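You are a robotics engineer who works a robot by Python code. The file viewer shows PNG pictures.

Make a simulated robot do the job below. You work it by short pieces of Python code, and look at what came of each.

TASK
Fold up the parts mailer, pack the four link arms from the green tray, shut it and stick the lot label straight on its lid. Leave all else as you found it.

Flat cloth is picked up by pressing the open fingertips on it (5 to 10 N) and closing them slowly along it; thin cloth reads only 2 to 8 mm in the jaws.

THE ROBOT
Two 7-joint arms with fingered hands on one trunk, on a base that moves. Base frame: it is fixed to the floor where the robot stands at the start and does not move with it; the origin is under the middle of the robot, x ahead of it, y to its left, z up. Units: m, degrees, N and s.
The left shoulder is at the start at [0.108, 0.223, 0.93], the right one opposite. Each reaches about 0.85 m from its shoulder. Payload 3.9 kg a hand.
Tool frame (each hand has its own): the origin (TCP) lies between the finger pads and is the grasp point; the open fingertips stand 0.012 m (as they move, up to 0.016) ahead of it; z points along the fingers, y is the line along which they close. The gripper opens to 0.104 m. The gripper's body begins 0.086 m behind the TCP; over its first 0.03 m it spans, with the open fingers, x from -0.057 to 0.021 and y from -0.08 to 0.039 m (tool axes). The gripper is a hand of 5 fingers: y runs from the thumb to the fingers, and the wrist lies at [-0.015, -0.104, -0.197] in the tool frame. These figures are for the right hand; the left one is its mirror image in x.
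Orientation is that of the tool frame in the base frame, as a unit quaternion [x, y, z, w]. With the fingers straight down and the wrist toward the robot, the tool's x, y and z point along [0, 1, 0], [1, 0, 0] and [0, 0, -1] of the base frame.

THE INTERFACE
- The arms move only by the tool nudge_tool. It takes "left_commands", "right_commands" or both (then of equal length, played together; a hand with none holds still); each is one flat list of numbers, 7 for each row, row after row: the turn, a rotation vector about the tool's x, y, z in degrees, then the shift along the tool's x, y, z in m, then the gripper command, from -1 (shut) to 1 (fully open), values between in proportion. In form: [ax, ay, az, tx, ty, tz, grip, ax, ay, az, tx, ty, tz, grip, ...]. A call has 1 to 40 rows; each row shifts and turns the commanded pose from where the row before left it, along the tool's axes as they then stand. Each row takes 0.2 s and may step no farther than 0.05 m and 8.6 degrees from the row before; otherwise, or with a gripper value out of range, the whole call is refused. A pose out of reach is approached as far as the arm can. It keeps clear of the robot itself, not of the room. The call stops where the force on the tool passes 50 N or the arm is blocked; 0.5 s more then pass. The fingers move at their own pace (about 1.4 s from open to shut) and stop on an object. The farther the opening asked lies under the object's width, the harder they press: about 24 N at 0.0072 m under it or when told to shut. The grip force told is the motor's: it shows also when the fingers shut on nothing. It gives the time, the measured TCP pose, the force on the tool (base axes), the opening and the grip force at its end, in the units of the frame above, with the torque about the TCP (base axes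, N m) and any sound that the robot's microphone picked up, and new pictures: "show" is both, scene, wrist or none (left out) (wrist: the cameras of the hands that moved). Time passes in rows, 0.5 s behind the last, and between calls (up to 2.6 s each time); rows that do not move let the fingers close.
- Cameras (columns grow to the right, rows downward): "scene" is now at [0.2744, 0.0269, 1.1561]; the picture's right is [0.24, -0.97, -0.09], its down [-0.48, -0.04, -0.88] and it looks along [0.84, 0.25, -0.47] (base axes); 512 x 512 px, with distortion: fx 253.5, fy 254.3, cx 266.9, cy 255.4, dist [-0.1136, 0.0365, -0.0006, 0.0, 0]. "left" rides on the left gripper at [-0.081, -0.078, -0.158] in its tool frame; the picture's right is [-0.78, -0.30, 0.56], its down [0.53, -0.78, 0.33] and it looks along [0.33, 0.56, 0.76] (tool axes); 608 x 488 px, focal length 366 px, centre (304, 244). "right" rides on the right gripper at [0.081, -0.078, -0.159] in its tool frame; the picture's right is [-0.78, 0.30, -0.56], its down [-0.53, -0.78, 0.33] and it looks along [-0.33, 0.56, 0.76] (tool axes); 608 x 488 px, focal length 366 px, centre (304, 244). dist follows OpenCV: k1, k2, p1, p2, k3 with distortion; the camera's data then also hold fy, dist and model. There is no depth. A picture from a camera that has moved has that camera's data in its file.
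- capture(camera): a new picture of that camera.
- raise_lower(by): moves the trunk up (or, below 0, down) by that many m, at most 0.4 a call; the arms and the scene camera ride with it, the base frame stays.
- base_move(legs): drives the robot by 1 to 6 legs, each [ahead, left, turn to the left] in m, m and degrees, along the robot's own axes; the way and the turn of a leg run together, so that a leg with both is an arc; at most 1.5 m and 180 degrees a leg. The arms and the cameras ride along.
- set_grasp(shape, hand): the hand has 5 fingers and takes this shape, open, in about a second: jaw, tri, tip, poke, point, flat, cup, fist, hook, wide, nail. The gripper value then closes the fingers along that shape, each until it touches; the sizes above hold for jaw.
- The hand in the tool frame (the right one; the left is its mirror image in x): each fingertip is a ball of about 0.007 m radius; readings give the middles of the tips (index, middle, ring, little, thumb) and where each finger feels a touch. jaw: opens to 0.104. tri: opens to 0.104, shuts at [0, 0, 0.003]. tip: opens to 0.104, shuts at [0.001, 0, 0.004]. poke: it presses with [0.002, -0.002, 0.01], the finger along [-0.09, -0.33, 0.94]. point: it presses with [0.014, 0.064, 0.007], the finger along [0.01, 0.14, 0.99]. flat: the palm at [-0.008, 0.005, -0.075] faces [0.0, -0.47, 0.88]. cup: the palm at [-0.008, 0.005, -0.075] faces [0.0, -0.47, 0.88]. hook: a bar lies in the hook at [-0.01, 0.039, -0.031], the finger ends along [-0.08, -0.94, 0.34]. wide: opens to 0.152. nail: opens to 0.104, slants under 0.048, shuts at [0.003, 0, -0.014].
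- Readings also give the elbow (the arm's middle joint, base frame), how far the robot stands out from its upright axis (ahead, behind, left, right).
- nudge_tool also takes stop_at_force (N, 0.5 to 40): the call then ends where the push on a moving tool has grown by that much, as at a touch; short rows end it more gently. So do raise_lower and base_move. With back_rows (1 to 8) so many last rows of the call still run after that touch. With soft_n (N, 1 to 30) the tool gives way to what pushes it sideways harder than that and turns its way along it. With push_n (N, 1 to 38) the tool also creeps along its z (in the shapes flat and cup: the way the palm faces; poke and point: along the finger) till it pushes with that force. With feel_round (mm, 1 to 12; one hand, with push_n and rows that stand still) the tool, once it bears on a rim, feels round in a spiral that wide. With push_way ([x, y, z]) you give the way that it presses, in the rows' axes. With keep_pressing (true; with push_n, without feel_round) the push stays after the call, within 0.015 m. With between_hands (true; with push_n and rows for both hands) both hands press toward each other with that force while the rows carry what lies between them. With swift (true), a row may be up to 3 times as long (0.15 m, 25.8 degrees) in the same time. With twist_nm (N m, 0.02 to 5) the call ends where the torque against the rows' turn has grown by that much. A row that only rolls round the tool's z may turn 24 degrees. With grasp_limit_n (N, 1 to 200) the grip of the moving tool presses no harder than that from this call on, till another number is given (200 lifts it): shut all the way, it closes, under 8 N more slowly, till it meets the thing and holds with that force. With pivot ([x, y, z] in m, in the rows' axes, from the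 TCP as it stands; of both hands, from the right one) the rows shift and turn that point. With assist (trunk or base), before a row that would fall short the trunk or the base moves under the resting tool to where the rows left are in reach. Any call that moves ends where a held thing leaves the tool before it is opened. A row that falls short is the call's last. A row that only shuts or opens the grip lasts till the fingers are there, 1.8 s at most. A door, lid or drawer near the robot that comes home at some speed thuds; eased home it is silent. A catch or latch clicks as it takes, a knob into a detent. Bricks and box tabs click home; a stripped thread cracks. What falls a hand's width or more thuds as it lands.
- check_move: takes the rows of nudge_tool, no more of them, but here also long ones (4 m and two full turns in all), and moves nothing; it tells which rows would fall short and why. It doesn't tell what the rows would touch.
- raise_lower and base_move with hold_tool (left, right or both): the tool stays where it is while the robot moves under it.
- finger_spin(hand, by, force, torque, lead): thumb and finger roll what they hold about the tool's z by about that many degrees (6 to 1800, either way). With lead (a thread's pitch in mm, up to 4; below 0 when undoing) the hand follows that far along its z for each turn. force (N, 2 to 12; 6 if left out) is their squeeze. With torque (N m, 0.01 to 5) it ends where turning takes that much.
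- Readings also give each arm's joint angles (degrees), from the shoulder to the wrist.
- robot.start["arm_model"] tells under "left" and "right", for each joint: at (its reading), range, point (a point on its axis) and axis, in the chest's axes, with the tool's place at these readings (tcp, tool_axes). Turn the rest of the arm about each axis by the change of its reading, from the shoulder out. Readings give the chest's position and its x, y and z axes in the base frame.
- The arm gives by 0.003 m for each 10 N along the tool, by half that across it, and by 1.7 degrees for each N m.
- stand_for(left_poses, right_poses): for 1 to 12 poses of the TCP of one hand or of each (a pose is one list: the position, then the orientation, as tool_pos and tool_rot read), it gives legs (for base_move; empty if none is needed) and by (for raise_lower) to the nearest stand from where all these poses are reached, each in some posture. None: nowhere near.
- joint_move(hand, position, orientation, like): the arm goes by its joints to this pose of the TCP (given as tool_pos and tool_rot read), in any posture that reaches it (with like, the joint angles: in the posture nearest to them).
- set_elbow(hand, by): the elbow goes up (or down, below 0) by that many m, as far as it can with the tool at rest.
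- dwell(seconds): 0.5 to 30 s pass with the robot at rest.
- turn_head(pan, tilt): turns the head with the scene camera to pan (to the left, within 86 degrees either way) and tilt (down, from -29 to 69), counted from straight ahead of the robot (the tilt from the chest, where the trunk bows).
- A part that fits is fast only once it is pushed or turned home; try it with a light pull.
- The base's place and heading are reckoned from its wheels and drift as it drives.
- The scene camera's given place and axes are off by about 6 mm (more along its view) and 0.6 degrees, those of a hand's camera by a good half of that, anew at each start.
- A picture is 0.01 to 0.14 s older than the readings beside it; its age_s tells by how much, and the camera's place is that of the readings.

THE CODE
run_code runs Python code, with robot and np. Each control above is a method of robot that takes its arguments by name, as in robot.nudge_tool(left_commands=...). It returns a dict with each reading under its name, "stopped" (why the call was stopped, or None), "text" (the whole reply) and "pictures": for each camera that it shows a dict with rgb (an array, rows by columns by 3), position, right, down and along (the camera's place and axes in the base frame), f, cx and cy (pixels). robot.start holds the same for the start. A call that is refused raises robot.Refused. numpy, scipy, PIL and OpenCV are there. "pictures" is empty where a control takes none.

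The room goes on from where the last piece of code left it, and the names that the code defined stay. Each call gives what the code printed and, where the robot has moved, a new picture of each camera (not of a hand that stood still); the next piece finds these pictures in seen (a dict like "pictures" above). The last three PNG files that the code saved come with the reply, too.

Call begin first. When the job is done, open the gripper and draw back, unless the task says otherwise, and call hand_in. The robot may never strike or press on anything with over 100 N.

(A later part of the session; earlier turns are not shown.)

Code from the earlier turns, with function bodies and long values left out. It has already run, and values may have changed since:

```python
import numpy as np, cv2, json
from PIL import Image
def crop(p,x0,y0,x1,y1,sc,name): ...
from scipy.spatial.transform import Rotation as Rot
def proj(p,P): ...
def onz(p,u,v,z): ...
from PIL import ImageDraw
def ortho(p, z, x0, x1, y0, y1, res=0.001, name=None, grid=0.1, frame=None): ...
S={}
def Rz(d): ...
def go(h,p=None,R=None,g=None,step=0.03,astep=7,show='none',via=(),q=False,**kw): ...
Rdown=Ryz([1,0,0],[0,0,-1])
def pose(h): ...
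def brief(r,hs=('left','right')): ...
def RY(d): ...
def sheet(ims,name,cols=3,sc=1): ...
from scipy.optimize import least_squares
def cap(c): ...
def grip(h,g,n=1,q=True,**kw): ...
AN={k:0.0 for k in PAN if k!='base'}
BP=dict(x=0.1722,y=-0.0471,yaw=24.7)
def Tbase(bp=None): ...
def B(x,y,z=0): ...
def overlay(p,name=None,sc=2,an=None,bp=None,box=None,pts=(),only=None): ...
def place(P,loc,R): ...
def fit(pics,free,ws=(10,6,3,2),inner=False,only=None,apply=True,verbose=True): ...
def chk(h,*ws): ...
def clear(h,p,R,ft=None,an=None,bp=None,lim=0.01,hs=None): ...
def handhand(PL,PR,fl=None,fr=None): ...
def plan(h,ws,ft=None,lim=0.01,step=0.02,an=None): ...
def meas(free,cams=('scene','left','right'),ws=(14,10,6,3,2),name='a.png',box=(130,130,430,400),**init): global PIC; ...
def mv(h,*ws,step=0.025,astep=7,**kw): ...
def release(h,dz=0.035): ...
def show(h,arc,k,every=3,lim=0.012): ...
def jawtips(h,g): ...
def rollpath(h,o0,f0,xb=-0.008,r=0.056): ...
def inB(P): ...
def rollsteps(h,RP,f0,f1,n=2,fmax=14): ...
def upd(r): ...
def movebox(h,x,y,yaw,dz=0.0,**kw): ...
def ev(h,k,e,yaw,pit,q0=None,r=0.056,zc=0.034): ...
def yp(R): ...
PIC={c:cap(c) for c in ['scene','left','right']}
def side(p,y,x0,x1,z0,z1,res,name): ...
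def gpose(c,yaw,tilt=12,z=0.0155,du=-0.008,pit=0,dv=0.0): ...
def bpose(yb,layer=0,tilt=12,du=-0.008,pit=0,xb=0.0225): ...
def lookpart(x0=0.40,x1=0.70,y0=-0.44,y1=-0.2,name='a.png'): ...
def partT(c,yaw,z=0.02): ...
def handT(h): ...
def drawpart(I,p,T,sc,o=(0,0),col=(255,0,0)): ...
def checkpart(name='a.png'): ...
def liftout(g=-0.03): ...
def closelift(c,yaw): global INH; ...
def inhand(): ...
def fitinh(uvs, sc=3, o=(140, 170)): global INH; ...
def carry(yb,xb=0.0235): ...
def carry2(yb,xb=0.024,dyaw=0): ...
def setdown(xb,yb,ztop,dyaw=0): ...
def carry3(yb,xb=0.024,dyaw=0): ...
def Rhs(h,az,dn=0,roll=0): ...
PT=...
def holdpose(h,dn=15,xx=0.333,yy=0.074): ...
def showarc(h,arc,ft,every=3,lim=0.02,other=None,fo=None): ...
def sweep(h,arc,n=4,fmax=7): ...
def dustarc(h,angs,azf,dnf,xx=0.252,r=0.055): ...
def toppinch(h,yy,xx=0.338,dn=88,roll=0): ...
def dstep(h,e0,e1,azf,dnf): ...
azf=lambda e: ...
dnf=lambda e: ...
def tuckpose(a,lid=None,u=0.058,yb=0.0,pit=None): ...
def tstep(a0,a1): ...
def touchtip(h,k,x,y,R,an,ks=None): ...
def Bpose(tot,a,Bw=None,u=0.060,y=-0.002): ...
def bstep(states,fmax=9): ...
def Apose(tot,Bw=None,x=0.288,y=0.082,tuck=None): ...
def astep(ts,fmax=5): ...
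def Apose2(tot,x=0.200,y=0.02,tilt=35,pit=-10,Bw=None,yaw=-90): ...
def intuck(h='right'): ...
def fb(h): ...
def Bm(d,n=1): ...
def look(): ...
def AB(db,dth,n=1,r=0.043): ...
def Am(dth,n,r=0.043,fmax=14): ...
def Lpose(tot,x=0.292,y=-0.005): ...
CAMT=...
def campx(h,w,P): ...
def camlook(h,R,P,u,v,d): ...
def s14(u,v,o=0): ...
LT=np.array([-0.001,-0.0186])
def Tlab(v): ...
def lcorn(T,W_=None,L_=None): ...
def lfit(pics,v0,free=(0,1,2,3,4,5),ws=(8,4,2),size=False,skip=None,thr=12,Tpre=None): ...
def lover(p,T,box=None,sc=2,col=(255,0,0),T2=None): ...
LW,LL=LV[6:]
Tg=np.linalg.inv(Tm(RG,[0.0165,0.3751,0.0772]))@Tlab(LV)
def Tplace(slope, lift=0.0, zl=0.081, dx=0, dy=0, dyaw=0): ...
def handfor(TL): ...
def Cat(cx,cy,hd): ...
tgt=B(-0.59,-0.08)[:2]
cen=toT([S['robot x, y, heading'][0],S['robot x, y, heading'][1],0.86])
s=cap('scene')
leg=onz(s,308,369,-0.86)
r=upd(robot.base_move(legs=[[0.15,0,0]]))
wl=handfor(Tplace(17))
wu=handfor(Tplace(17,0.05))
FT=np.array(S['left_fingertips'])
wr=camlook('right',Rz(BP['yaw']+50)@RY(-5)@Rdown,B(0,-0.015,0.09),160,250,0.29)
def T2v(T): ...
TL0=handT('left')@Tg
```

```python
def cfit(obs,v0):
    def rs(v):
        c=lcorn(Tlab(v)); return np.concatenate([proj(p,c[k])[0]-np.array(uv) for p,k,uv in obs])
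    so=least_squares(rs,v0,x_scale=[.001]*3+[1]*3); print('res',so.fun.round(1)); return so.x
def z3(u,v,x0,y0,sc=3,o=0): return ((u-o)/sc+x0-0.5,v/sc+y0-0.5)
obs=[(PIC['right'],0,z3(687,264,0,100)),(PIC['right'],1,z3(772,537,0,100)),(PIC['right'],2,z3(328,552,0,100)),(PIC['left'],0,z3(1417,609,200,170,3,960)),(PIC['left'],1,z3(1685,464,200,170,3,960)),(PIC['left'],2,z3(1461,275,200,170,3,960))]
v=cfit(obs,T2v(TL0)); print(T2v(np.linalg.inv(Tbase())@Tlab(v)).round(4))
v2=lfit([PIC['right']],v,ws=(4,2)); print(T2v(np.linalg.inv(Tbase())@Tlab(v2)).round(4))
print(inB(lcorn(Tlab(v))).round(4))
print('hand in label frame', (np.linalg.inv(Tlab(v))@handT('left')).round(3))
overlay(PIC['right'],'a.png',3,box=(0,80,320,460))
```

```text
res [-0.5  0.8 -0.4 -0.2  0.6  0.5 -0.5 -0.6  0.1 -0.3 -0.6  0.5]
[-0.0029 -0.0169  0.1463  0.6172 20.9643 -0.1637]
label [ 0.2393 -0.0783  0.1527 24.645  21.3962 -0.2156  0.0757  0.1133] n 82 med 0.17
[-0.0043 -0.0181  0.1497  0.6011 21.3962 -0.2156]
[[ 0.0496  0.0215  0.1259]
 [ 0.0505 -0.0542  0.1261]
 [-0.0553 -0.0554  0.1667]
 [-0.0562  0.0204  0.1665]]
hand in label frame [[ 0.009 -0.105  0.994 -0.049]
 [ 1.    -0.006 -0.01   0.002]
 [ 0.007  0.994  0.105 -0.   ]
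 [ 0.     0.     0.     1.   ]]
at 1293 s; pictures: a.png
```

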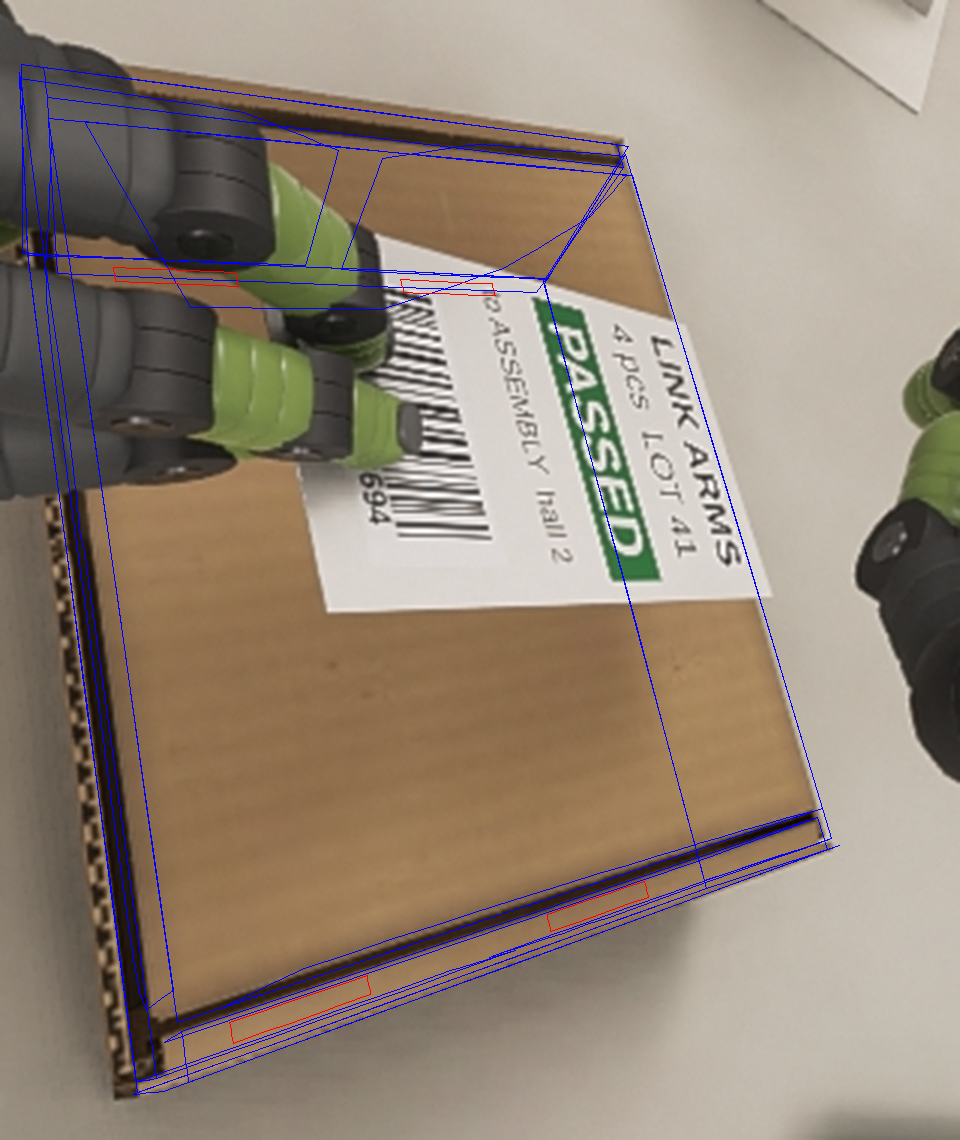

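```python
def lidview(p,z=0.081,name=None,res=0.00025,grid=None,T=None):
    Tb=Tbase(); I=ortho(p,z,-0.1,0.1,-0.135,0.135,res,None,grid,frame=(Tb[:3,3],Tb[:3,:3])); d=ImageDraw.Draw(I)
    f=lambda x,y:((0.135-y)/res,(0.1-x)/res)
    for (x0,x1,y0,y1),col in (((-0.0785,0.0785,-0.1175,0.1175),(0,0,255)),((LT[0]-LL/2,LT[0]+LL/2,LT[1]-LW/2,LT[1]+LW/2),(255,0,0))):
        d.line([f(x0,y0),f(x0,y1),f(x1,y1),f(x1,y0),f(x0,y0)],fill=col,width=1)
    if name: I.save(name)
    return I
fit([PIC['right']],['x','y','yaw'],ws=(6,4,3,2))
lidview(PIC['right'],0.0815,'a.png')
```

```text
fit {'x': 0.236, 'y': -0.0602, 'yaw': 24.0} n 153 med 0.82
at 1293 s; pictures: a.png
```

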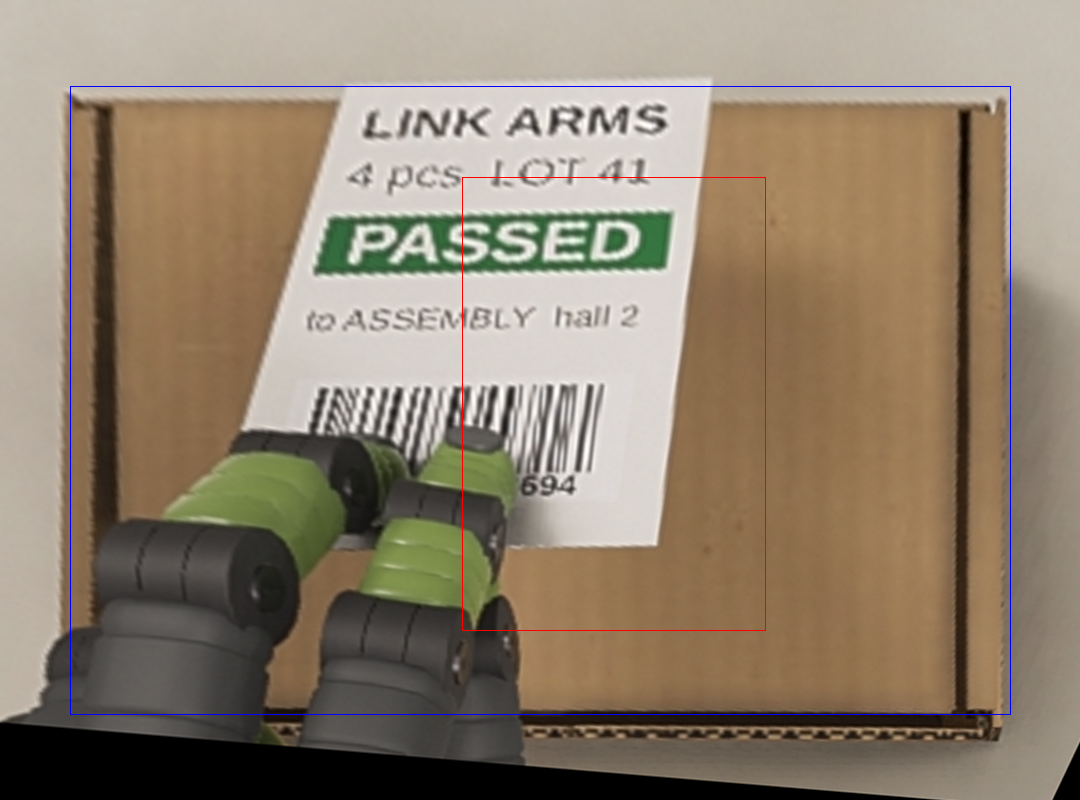

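```python
c=B(-0.0035,0.0017); BP.update(x=c[0],y=c[1],yaw=23.6); print(BP)
Tg=np.linalg.inv(handT('left'))@Tlab(v)
w=handfor(Tplace(21,0.011)); print(clear('left',*w,ft=FT,lim=0.03), clear('left',*handfor(Tplace(21)),ft=FT,lim=0.03))
r=go('left',*w,step=0.006,astep=2,stop_at_force=3)
def lcheck(name='a.png'):
    global v
    PIC['right']=cap('right'); PIC['left']=cap('left'); TL0=handT('left')@Tg
    v=lfit([PIC['right']],T2v(TL0),ws=(8,4,2)); print(T2v(np.linalg.inv(Tbase())@Tlab(v)).round(4)); print(inB(lcorn(Tlab(v))).round(4))
    print('by hand',inB(lcorn(TL0)).round(4)[:2])
    sheet([lidview(PIC['right'],0.0815),lover(PIC['left'],Tlab(v),(200,200,540,450),3.1,T2=TL0)],name,2)
lcheck()
```

```text
{'x': np.float64(0.23209052263657964), 'y': np.float64(-0.060030609484612175), 'yaw': 23.6, 'pitch': 0, 'z': 0, 'roll': 0}
{'F': ('th2', 23), 'lid': ('th2', 27), 'tuck': ('th2', 28)} {'F': ('th2', 12), 'lid': ('th2', 16), 'tuck': ('th2', 17), 'table': ('wrist', 24)}
t=1295 stop=None
  l p=[ 0.1987 -0.0938  0.1318] F=[0.4 0.2 1.2] w=0.0000 ff=14.2 q=[19, 14, -44, 98, 92, 44, -82]
  | left_touch: [[-0.0091, -0.0002, 0.0023], [0.0087, 0.0004, 0.0025], -, -, [0.0, 0.0008, 0.0023]]
   err mm [-0.3656 -1.3754 -0.6373] deg 0.2
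label [ 0.2405 -0.0794  0.1199 23.1933 21.6908 -0.4364  0.0757  0.1133] n 83 med 0.21
[-0.0001 -0.0211  0.1169 -0.4067 21.6908 -0.4364]
[[ 0.0527  0.0164  0.0957]
 [ 0.0524 -0.0593  0.0963]
 [-0.0528 -0.0586  0.1381]
 [-0.0525  0.0171  0.1376]]
by hand [[ 0.0549  0.0178  0.0913]
 [ 0.0547 -0.058   0.0915]]
at 1295 s; pictures: scene, left
```

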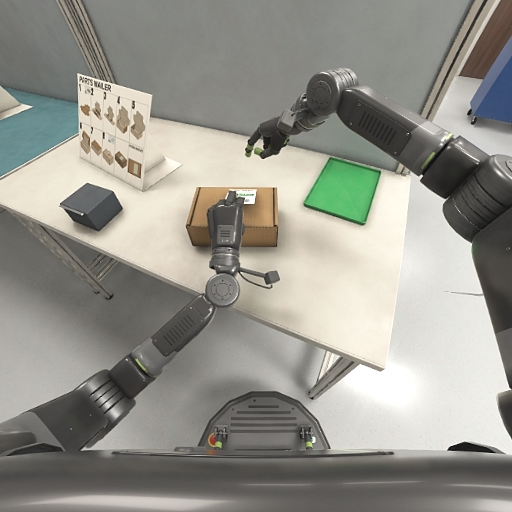

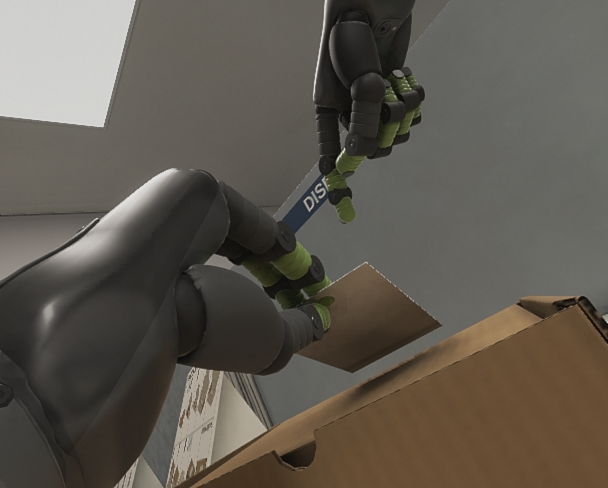

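```python
lidview(PIC['right'],0.0815).save('c.png')
lover(PIC['left'],Tlab(v),(200,200,608,488),3,T2=handT('left')@Tg).save('d.png')
```

```text
at 1295 s; pictures: c.png, d.png
```

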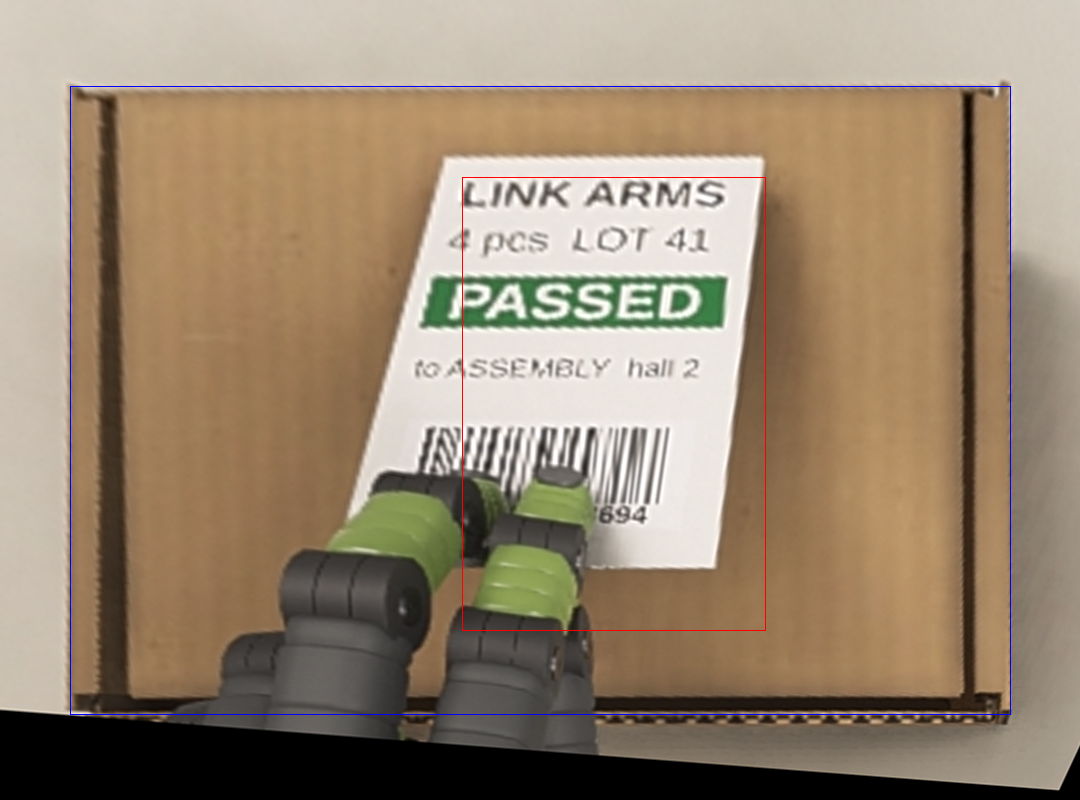

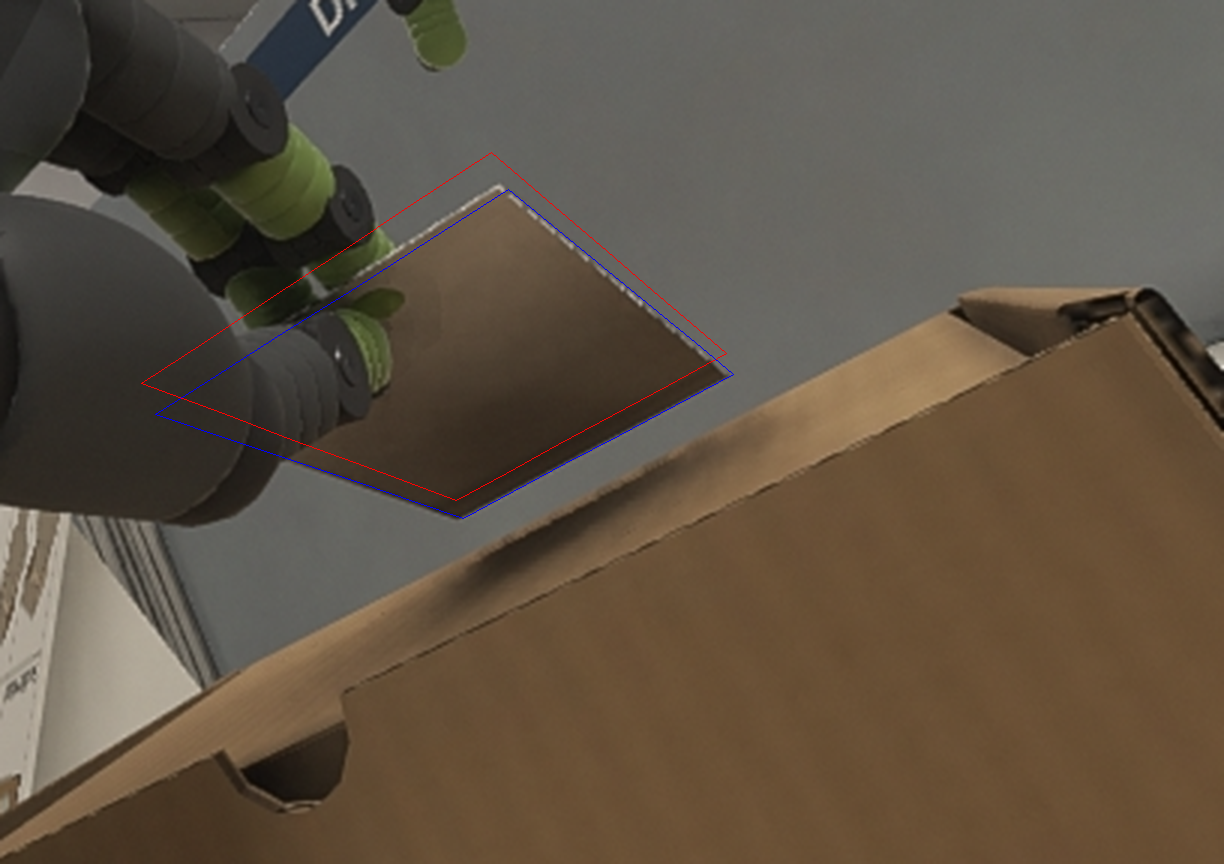

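```python
p0,R0=pose('left'); Rb=Tbase()[:3,:3]
r=go('left',p0+Rb@np.array([0.001,0.0015,-0.0085]),Rz(0.15)@R0,step=0.002,stop_at_force=2.5)
def lcheck():
    PIC['right']=cap('right'); PIC['left']=cap('left'); TL0=handT('left')@Tg
    print('by hand',inB(lcorn(TL0)).round(4)[:2])
    lidview(PIC['right'],0.0815).save('c.png')
    lover(PIC['left'],None,(200,200,608,488),3,T2=TL0).save('d.png')
lcheck()
```

```text
t=1297 stop=None
  l p=[ 0.199  -0.092   0.1227] F=[-0.1  0.3 -0.2] w=0.0000 ff=13.5 q=[18, 15, -45, 97, 90, 44, -80]
  | left_touch: [[-0.009, -0.0006, 0.0034], [0.0089, 0.0002, 0.0035], -, -, [-0.0001, -0.001, 0.003]]
   err mm [-0.027   0.0046 -0.6   ] deg 0.1
by hand [[ 0.0558  0.0195  0.0822]
 [ 0.0557 -0.0563  0.0823]]
at 1297 s; pictures: scene, left, c.png, d.png
```

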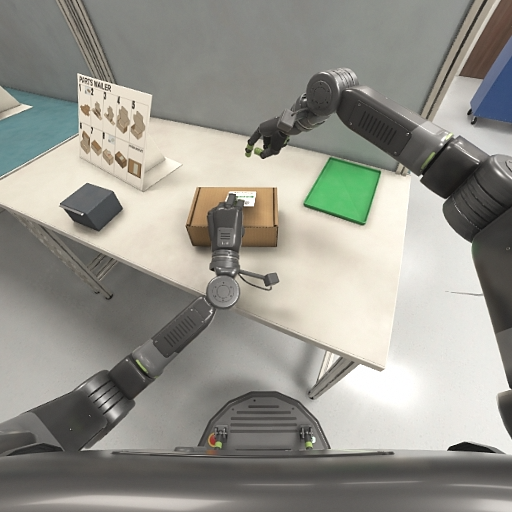

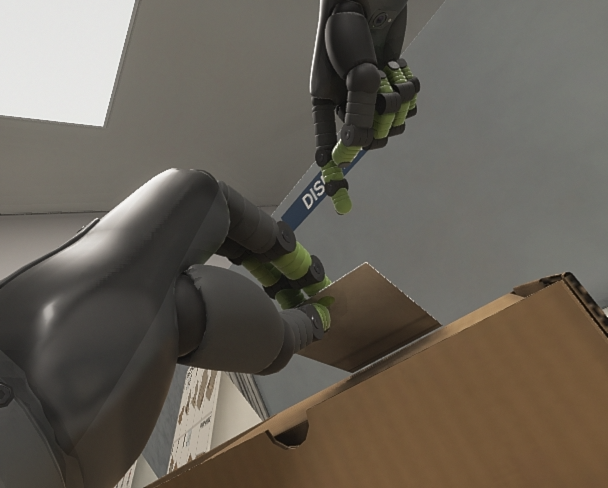

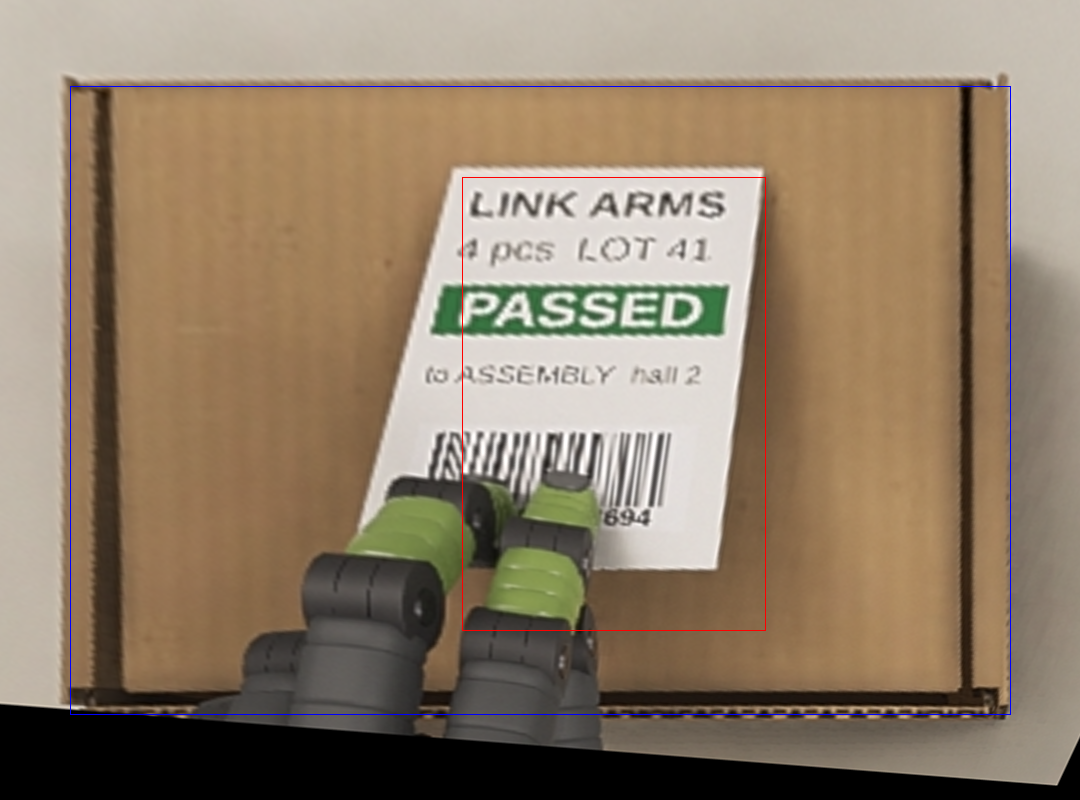

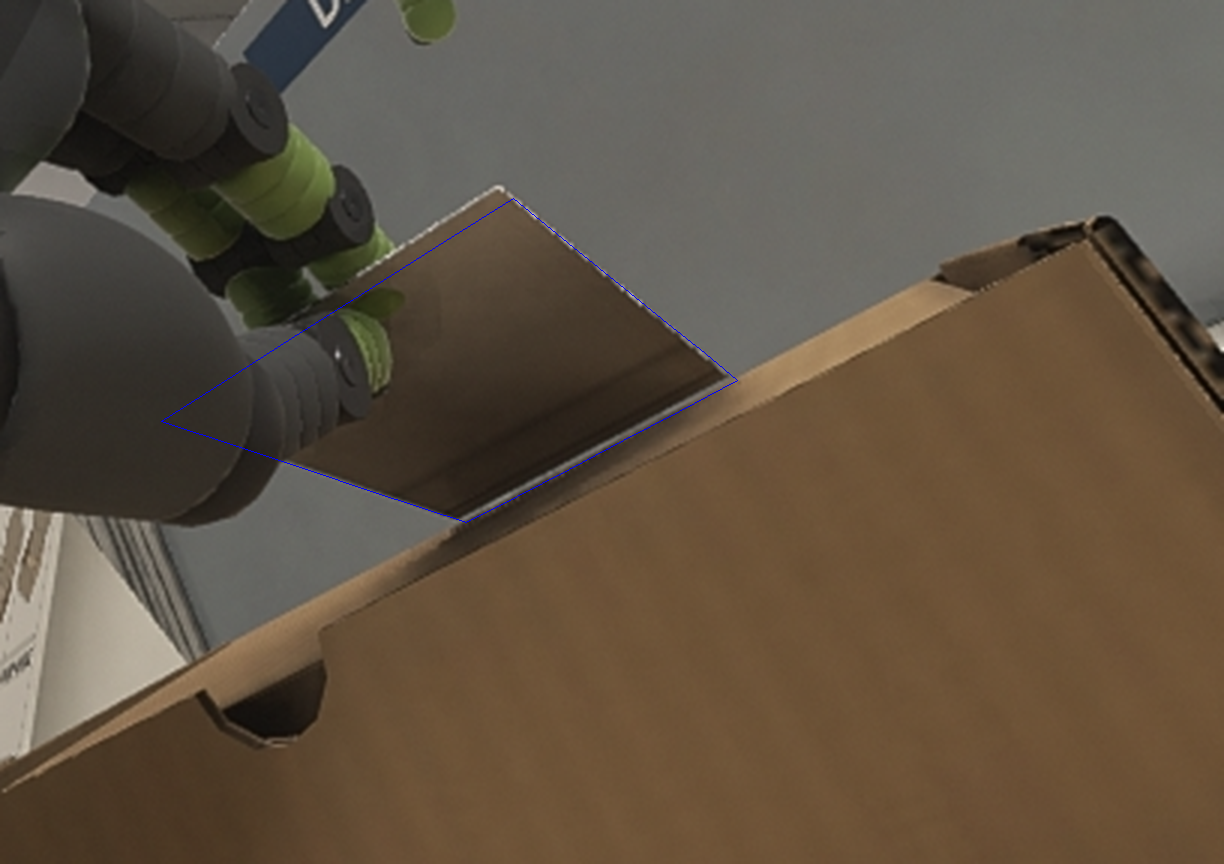

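```python
p0,R0=pose('left')
go('left',p0+Rb@np.array([0.0012,0.001,-0.001]),R0,step=0.002,q=True)
p0,_=pose('left'); r=go('left',p0+Rb@np.array([0.0003,0,-0.005]),R0,step=0.001,stop_at_force=2.5)
lcheck()
```

```text
t=1299 stop=None
  l p=[ 0.2004 -0.0913  0.1178] F=[-0.4  0.1  0.1] w=0.0000 ff=13.9 q=[19, 15, -45, 96, 89, 45, -78]
  | left_touch: [[-0.0091, -0.0003, 0.004], [0.0092, 0.0, 0.0034], -, -, [0.0, 0.0, 0.0029]]
   err mm [ 0.3111 -0.2489  0.1   ] deg 0.2
by hand [[ 0.0572  0.02    0.0774]
 [ 0.0574 -0.0558  0.0774]]
at 1299 s; pictures: scene, left, c.png, d.png
```

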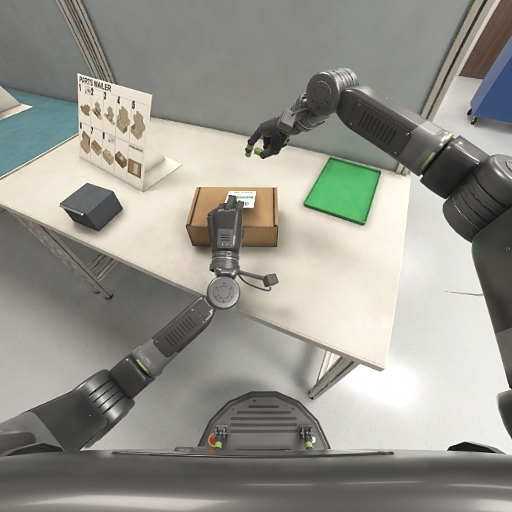

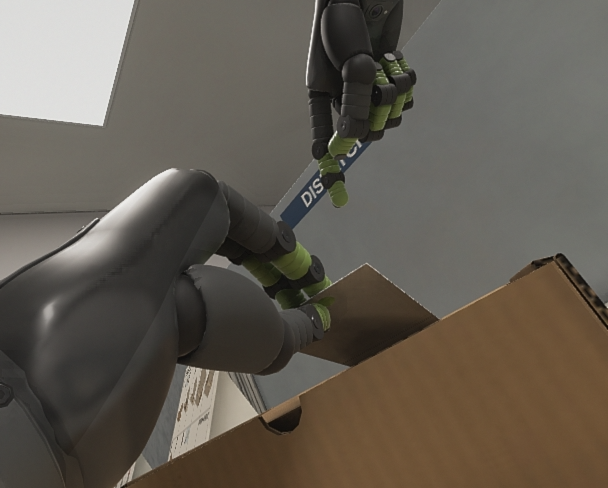

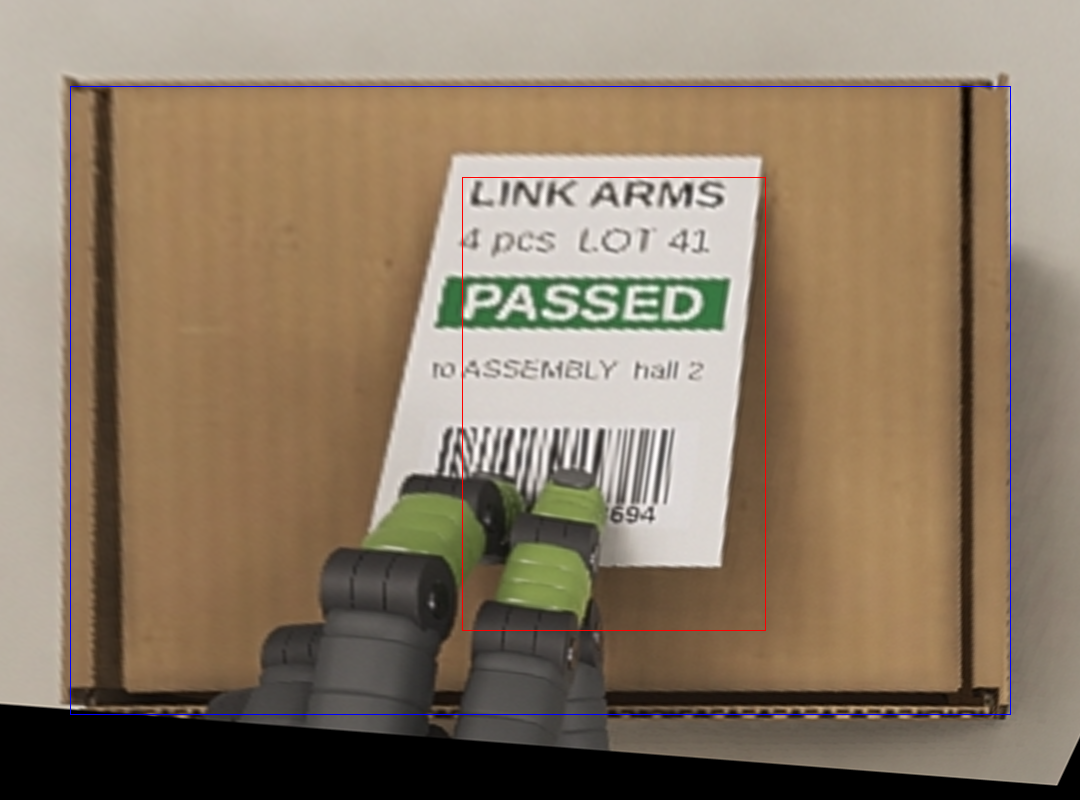

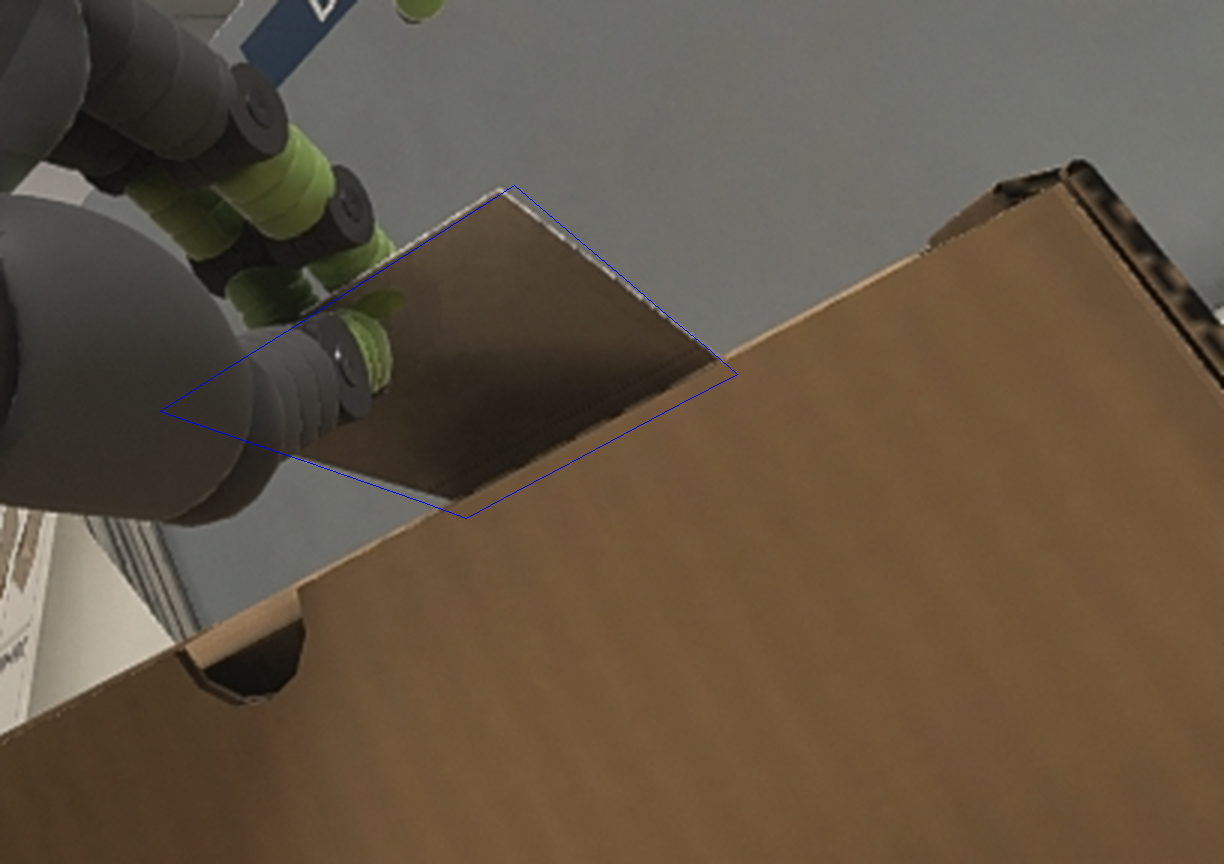

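```python
RR=Rz(BP['yaw']+55)@RY(-8)@Rdown
def Rtip(x,y,z): return (place(B(x,y,z),PT['right'][0],RR),RR)
w=Rtip(0.0545,-0.0185,0.091); print(handhand(pose('left'),w,FT,PT['right']),clear('right',*w,ft=PT['right'],lim=0.025)); 
mv('right',Rtip(0.0545,-0.03,0.14),Rtip(0.0545,-0.0185,0.106),step=0.012,q=True)
go('right',*Rtip(0.0545,-0.0185,0.100),step=0.003)
PIC['right']=cap('right'); PIC['left']=cap('left'); PIC['scene']=cap('scene')
print(inB(pose('right')[0]+pose('right')[1]@np.array(S['right_fingertips'][0])))
crop(PIC['right'],130,100,430,340,3,'c.png'); crop(PIC['left'],260,220,520,420,3.5,'d.png')
```

```text
('ind3', 'th2', 47) {'B': ('ind3', 18), 'lid': ('ind3', 3)}
t=1302 stop=None
  r p=[ 0.2908 -0.1186  0.0945] F=[-0.5 -0.3 -0.6] w=0.0956 ff=0.1 q=[77, 17, -77, 59, 87, -47, -19]
  | left_touch: [[-0.0093, -0.0008, 0.0043], [0.0092, -0.0003, 0.0028], -, -, [0.0001, 0.0002, 0.0032]]
   err mm [-0.6089  0.0725  0.2973] deg 0.3
[[ 0.0542 -0.0188  0.1004]]
at 1302 s; pictures: scene, right, c.png, d.png
```

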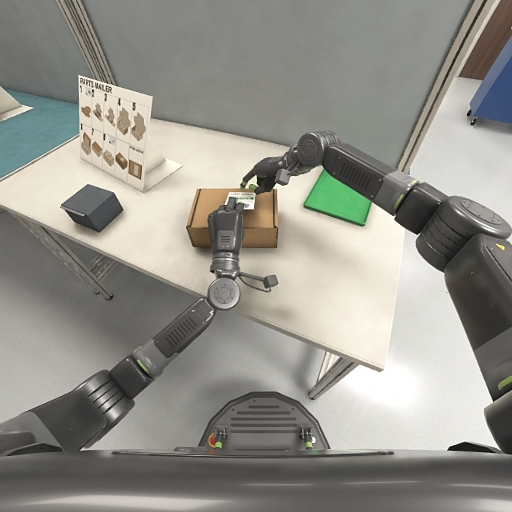

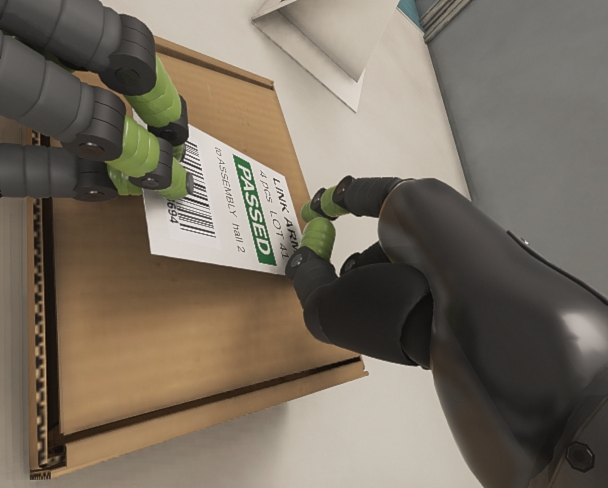

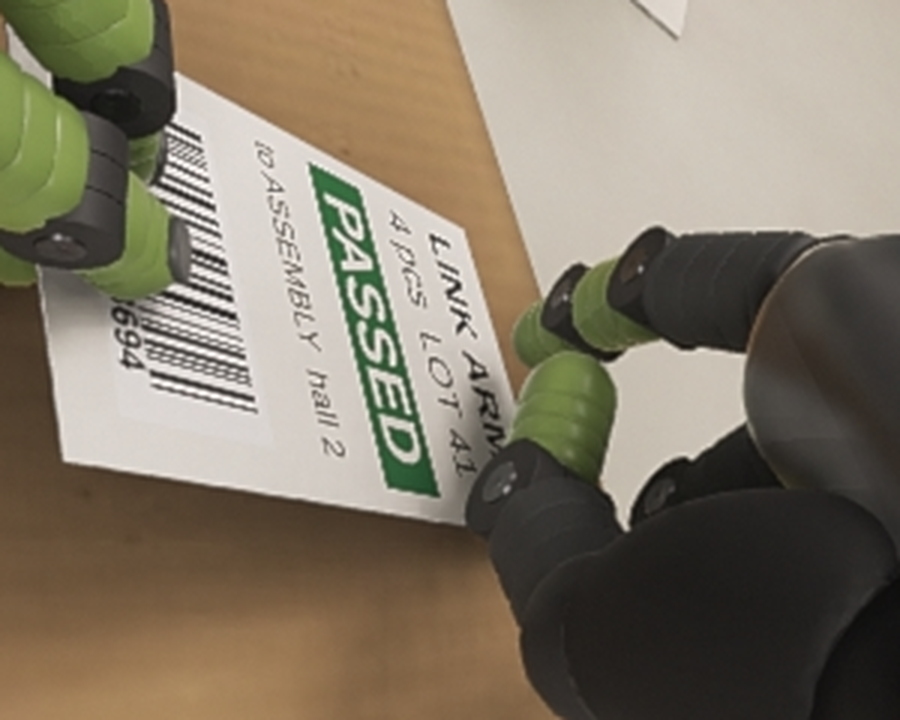

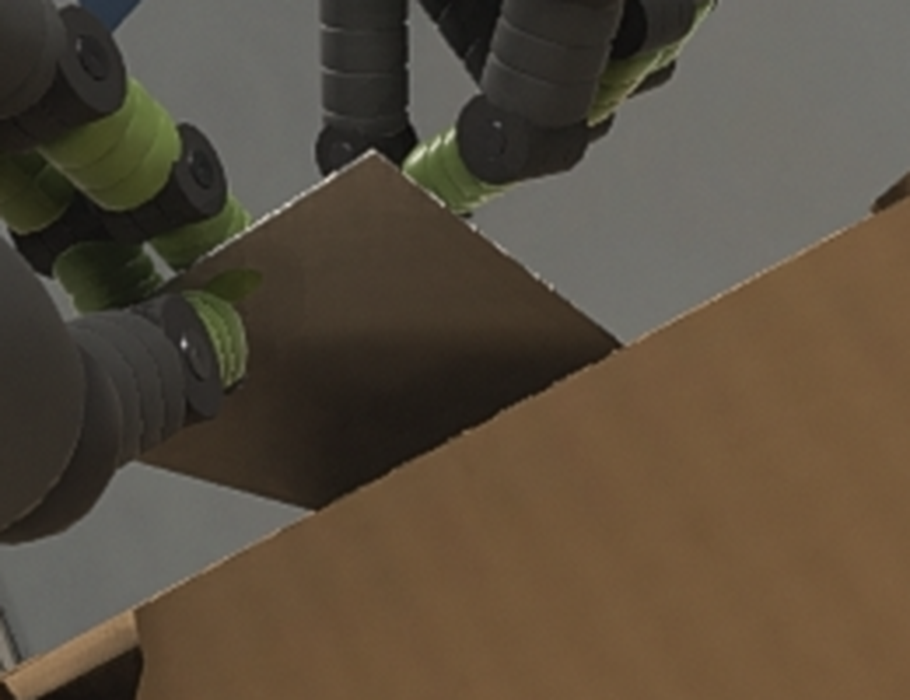

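```python
e1=inB(onz(PIC['right'],*z3(463,226,130,100),0.085)); e2=inB(onz(PIC['right'],*z3(514,400,130,100),0.085)); print(e1,e2)
xe=(e1[0,0]+e2[0,0])/2; xt=min(0.0545,xe-0.0055); print(xt)
go('right',*Rtip(xt,-0.0185,0.098),step=0.002,q=True)
r=go('right',*Rtip(xt,-0.0185,0.084),step=0.001,stop_at_force=2.0)
print(inB(pose('right')[0]+pose('right')[1]@np.array(S['right_fingertips'][0])))
r=grip('right',1,5,q=False,push_n=3,keep_pressing=True)
print(inB(pose('right')[0]+pose('right')[1]@np.array(S['right_fingertips'][0])))
PIC['right']=cap('right'); PIC['left']=cap('left')
crop(PIC['right'],130,100,430,340,3,'c.png'); crop(PIC['left'],260,220,520,420,3.5,'d.png')
```

```text
[[0.0633 0.023  0.082 ]] [[ 0.063  -0.0226  0.082 ]]
0.0545
  >> stopped in row 14 (right hand) the force on the tool changed by as much as was asked; the commanded pose now lies on the row's line, as far along as the tool got
t=1306 stop=stopped in row 14 (right hand): the force on the tool changed by as much as was asked; the commanded pose now lies on the row's line, as far along as the tool got
  r p=[ 0.2909 -0.1208  0.0827] F=[ 0.7 -0.1  1.9] w=0.0002 ff=0.0 q=[76, 17, -77, 59, 86, -46, -19]
  | left_touch: [[-0.0091, 0.0004, 0.0036], [0.0099, -0.0009, 0.0033], -, -, [0.0005, -0.0003, 0.003]]
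  | right_touch: [[0.0152, 0.0623, 0.0052], -, -, -, -]
  | stopped in row 14 (right hand): the force on the tool changed by as much as was asked; the commanded pose now lies on the row's line, as far along as the tool got
   err mm [-0.4738 -2.1073  4.4973] deg 0.4
[[ 0.0541 -0.0201  0.089 ]]
t=1307 stop=None
  r p=[ 0.2912 -0.1177  0.0828] F=[0.7 0.  2.4] w=0.0958 ff=0.0 q=[76, 17, -77, 59, 86, -46, -19]
  | left_mean force: [-0.35, 0.0, 0.16]
  | left_touch: [[-0.0097, -0.0004, 0.0037], [0.0096, 0.0004, 0.0026], -, -, [-0.0005, -0.0003, 0.003]]
  | right_mean force: [0.85, 0.11, 2.01]
  | right_still pressing with: 3
  | right_touch: [[0.0148, 0.0616, 0.0057], -, -, -, -]
[[ 0.0551 -0.0186  0.0889]]
at 1307 s; pictures: scene, right, c.png, d.png
```

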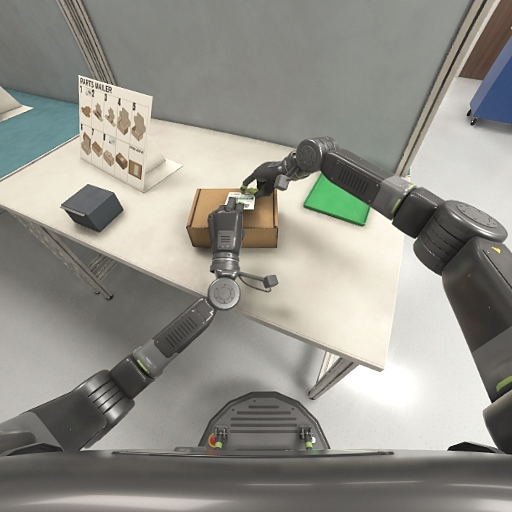

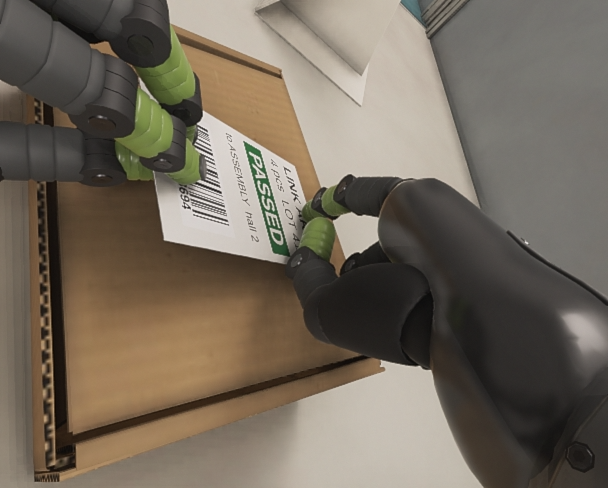

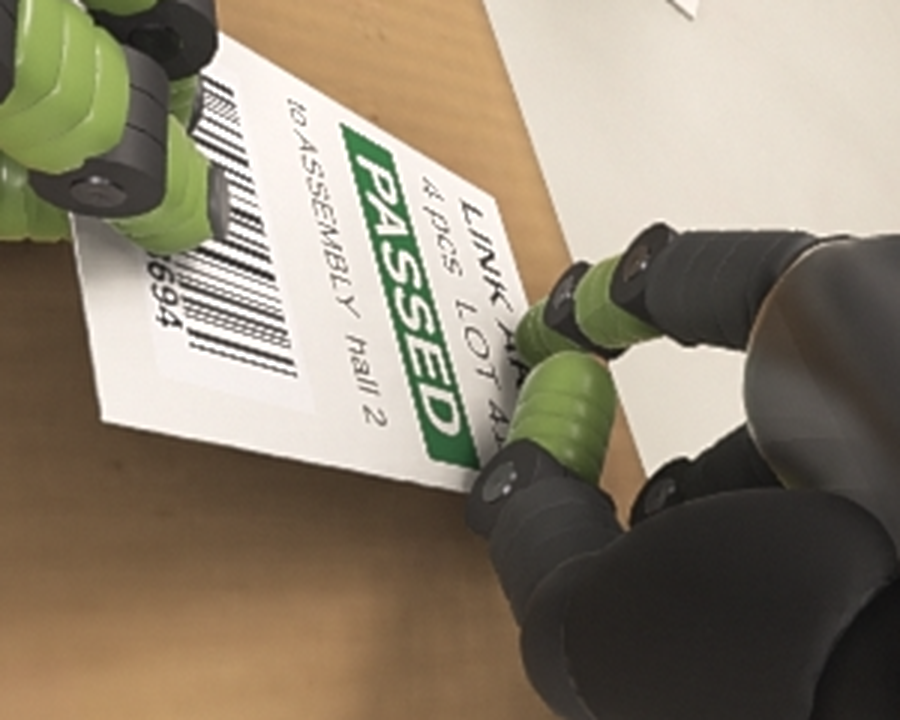

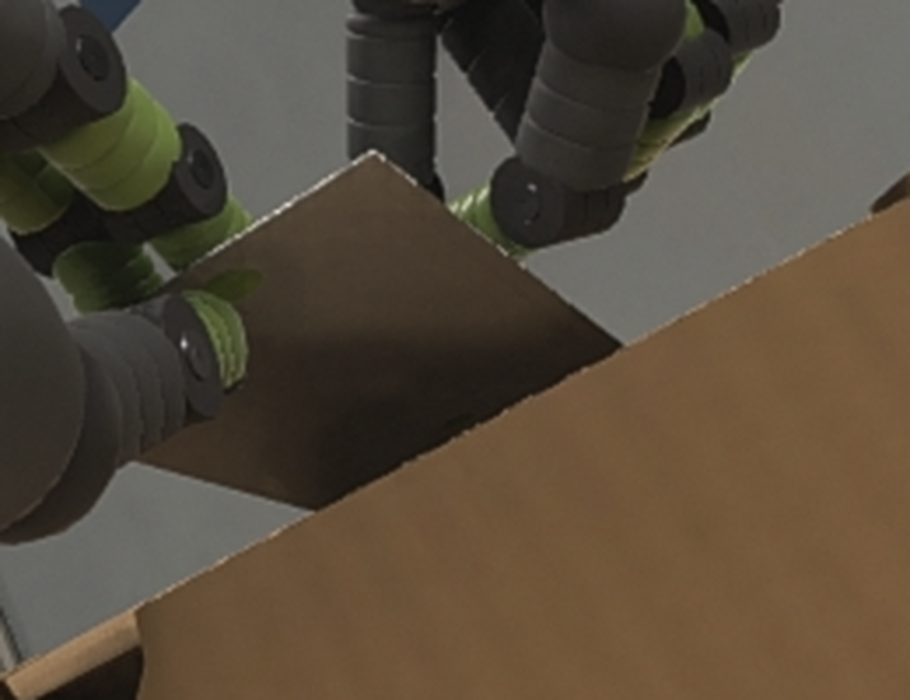

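```python
grip('left',-0.86,2); print(S['left_gripper_width'],S.get('left_touch'),fb('left'),fb('right'))
p0,R0=pose('left'); SH=[]
for i,d in enumerate([0.008,0.016,0.024,0.04]):
    r=go('left',p0+Rb@np.array([-d,0,0.0005*i]),R0,step=0.002,stop_at_force=3,q=True); print(d,r.get('left_touch'),fb('left'),fb('right'),r['stopped'],r.get('right_still pressing with'))
    SH.append(Image.fromarray(cap('right')['rgb']).crop((0,60,420,420)))
    if r['stopped']: break
sheet(SH,'c.png',2,1.6)
```

```text
0.0078 [[-0.0097, -0.0004, 0.0037], [0.0096, 0.0004, 0.0026], None, None, [-0.0005, -0.0003, 0.003]] [0.  0.  0.3] [ 0.5 -0.7  1.5]
0.008 None [-0.6  0.1  0.2] [-1.  -1.   3.3] None 3
0.016 None [-0.5 -0.1  0. ] [-0.   0.3  2.9] None 3
0.024 None [-0.9  0.4  0. ] [-0.5 -1.4  1.6] None 3
0.04 None [0.2 0.2 0.7] [0.2 0.3 2.4] None 3
at 1315 s; pictures: scene, left, c.png
```

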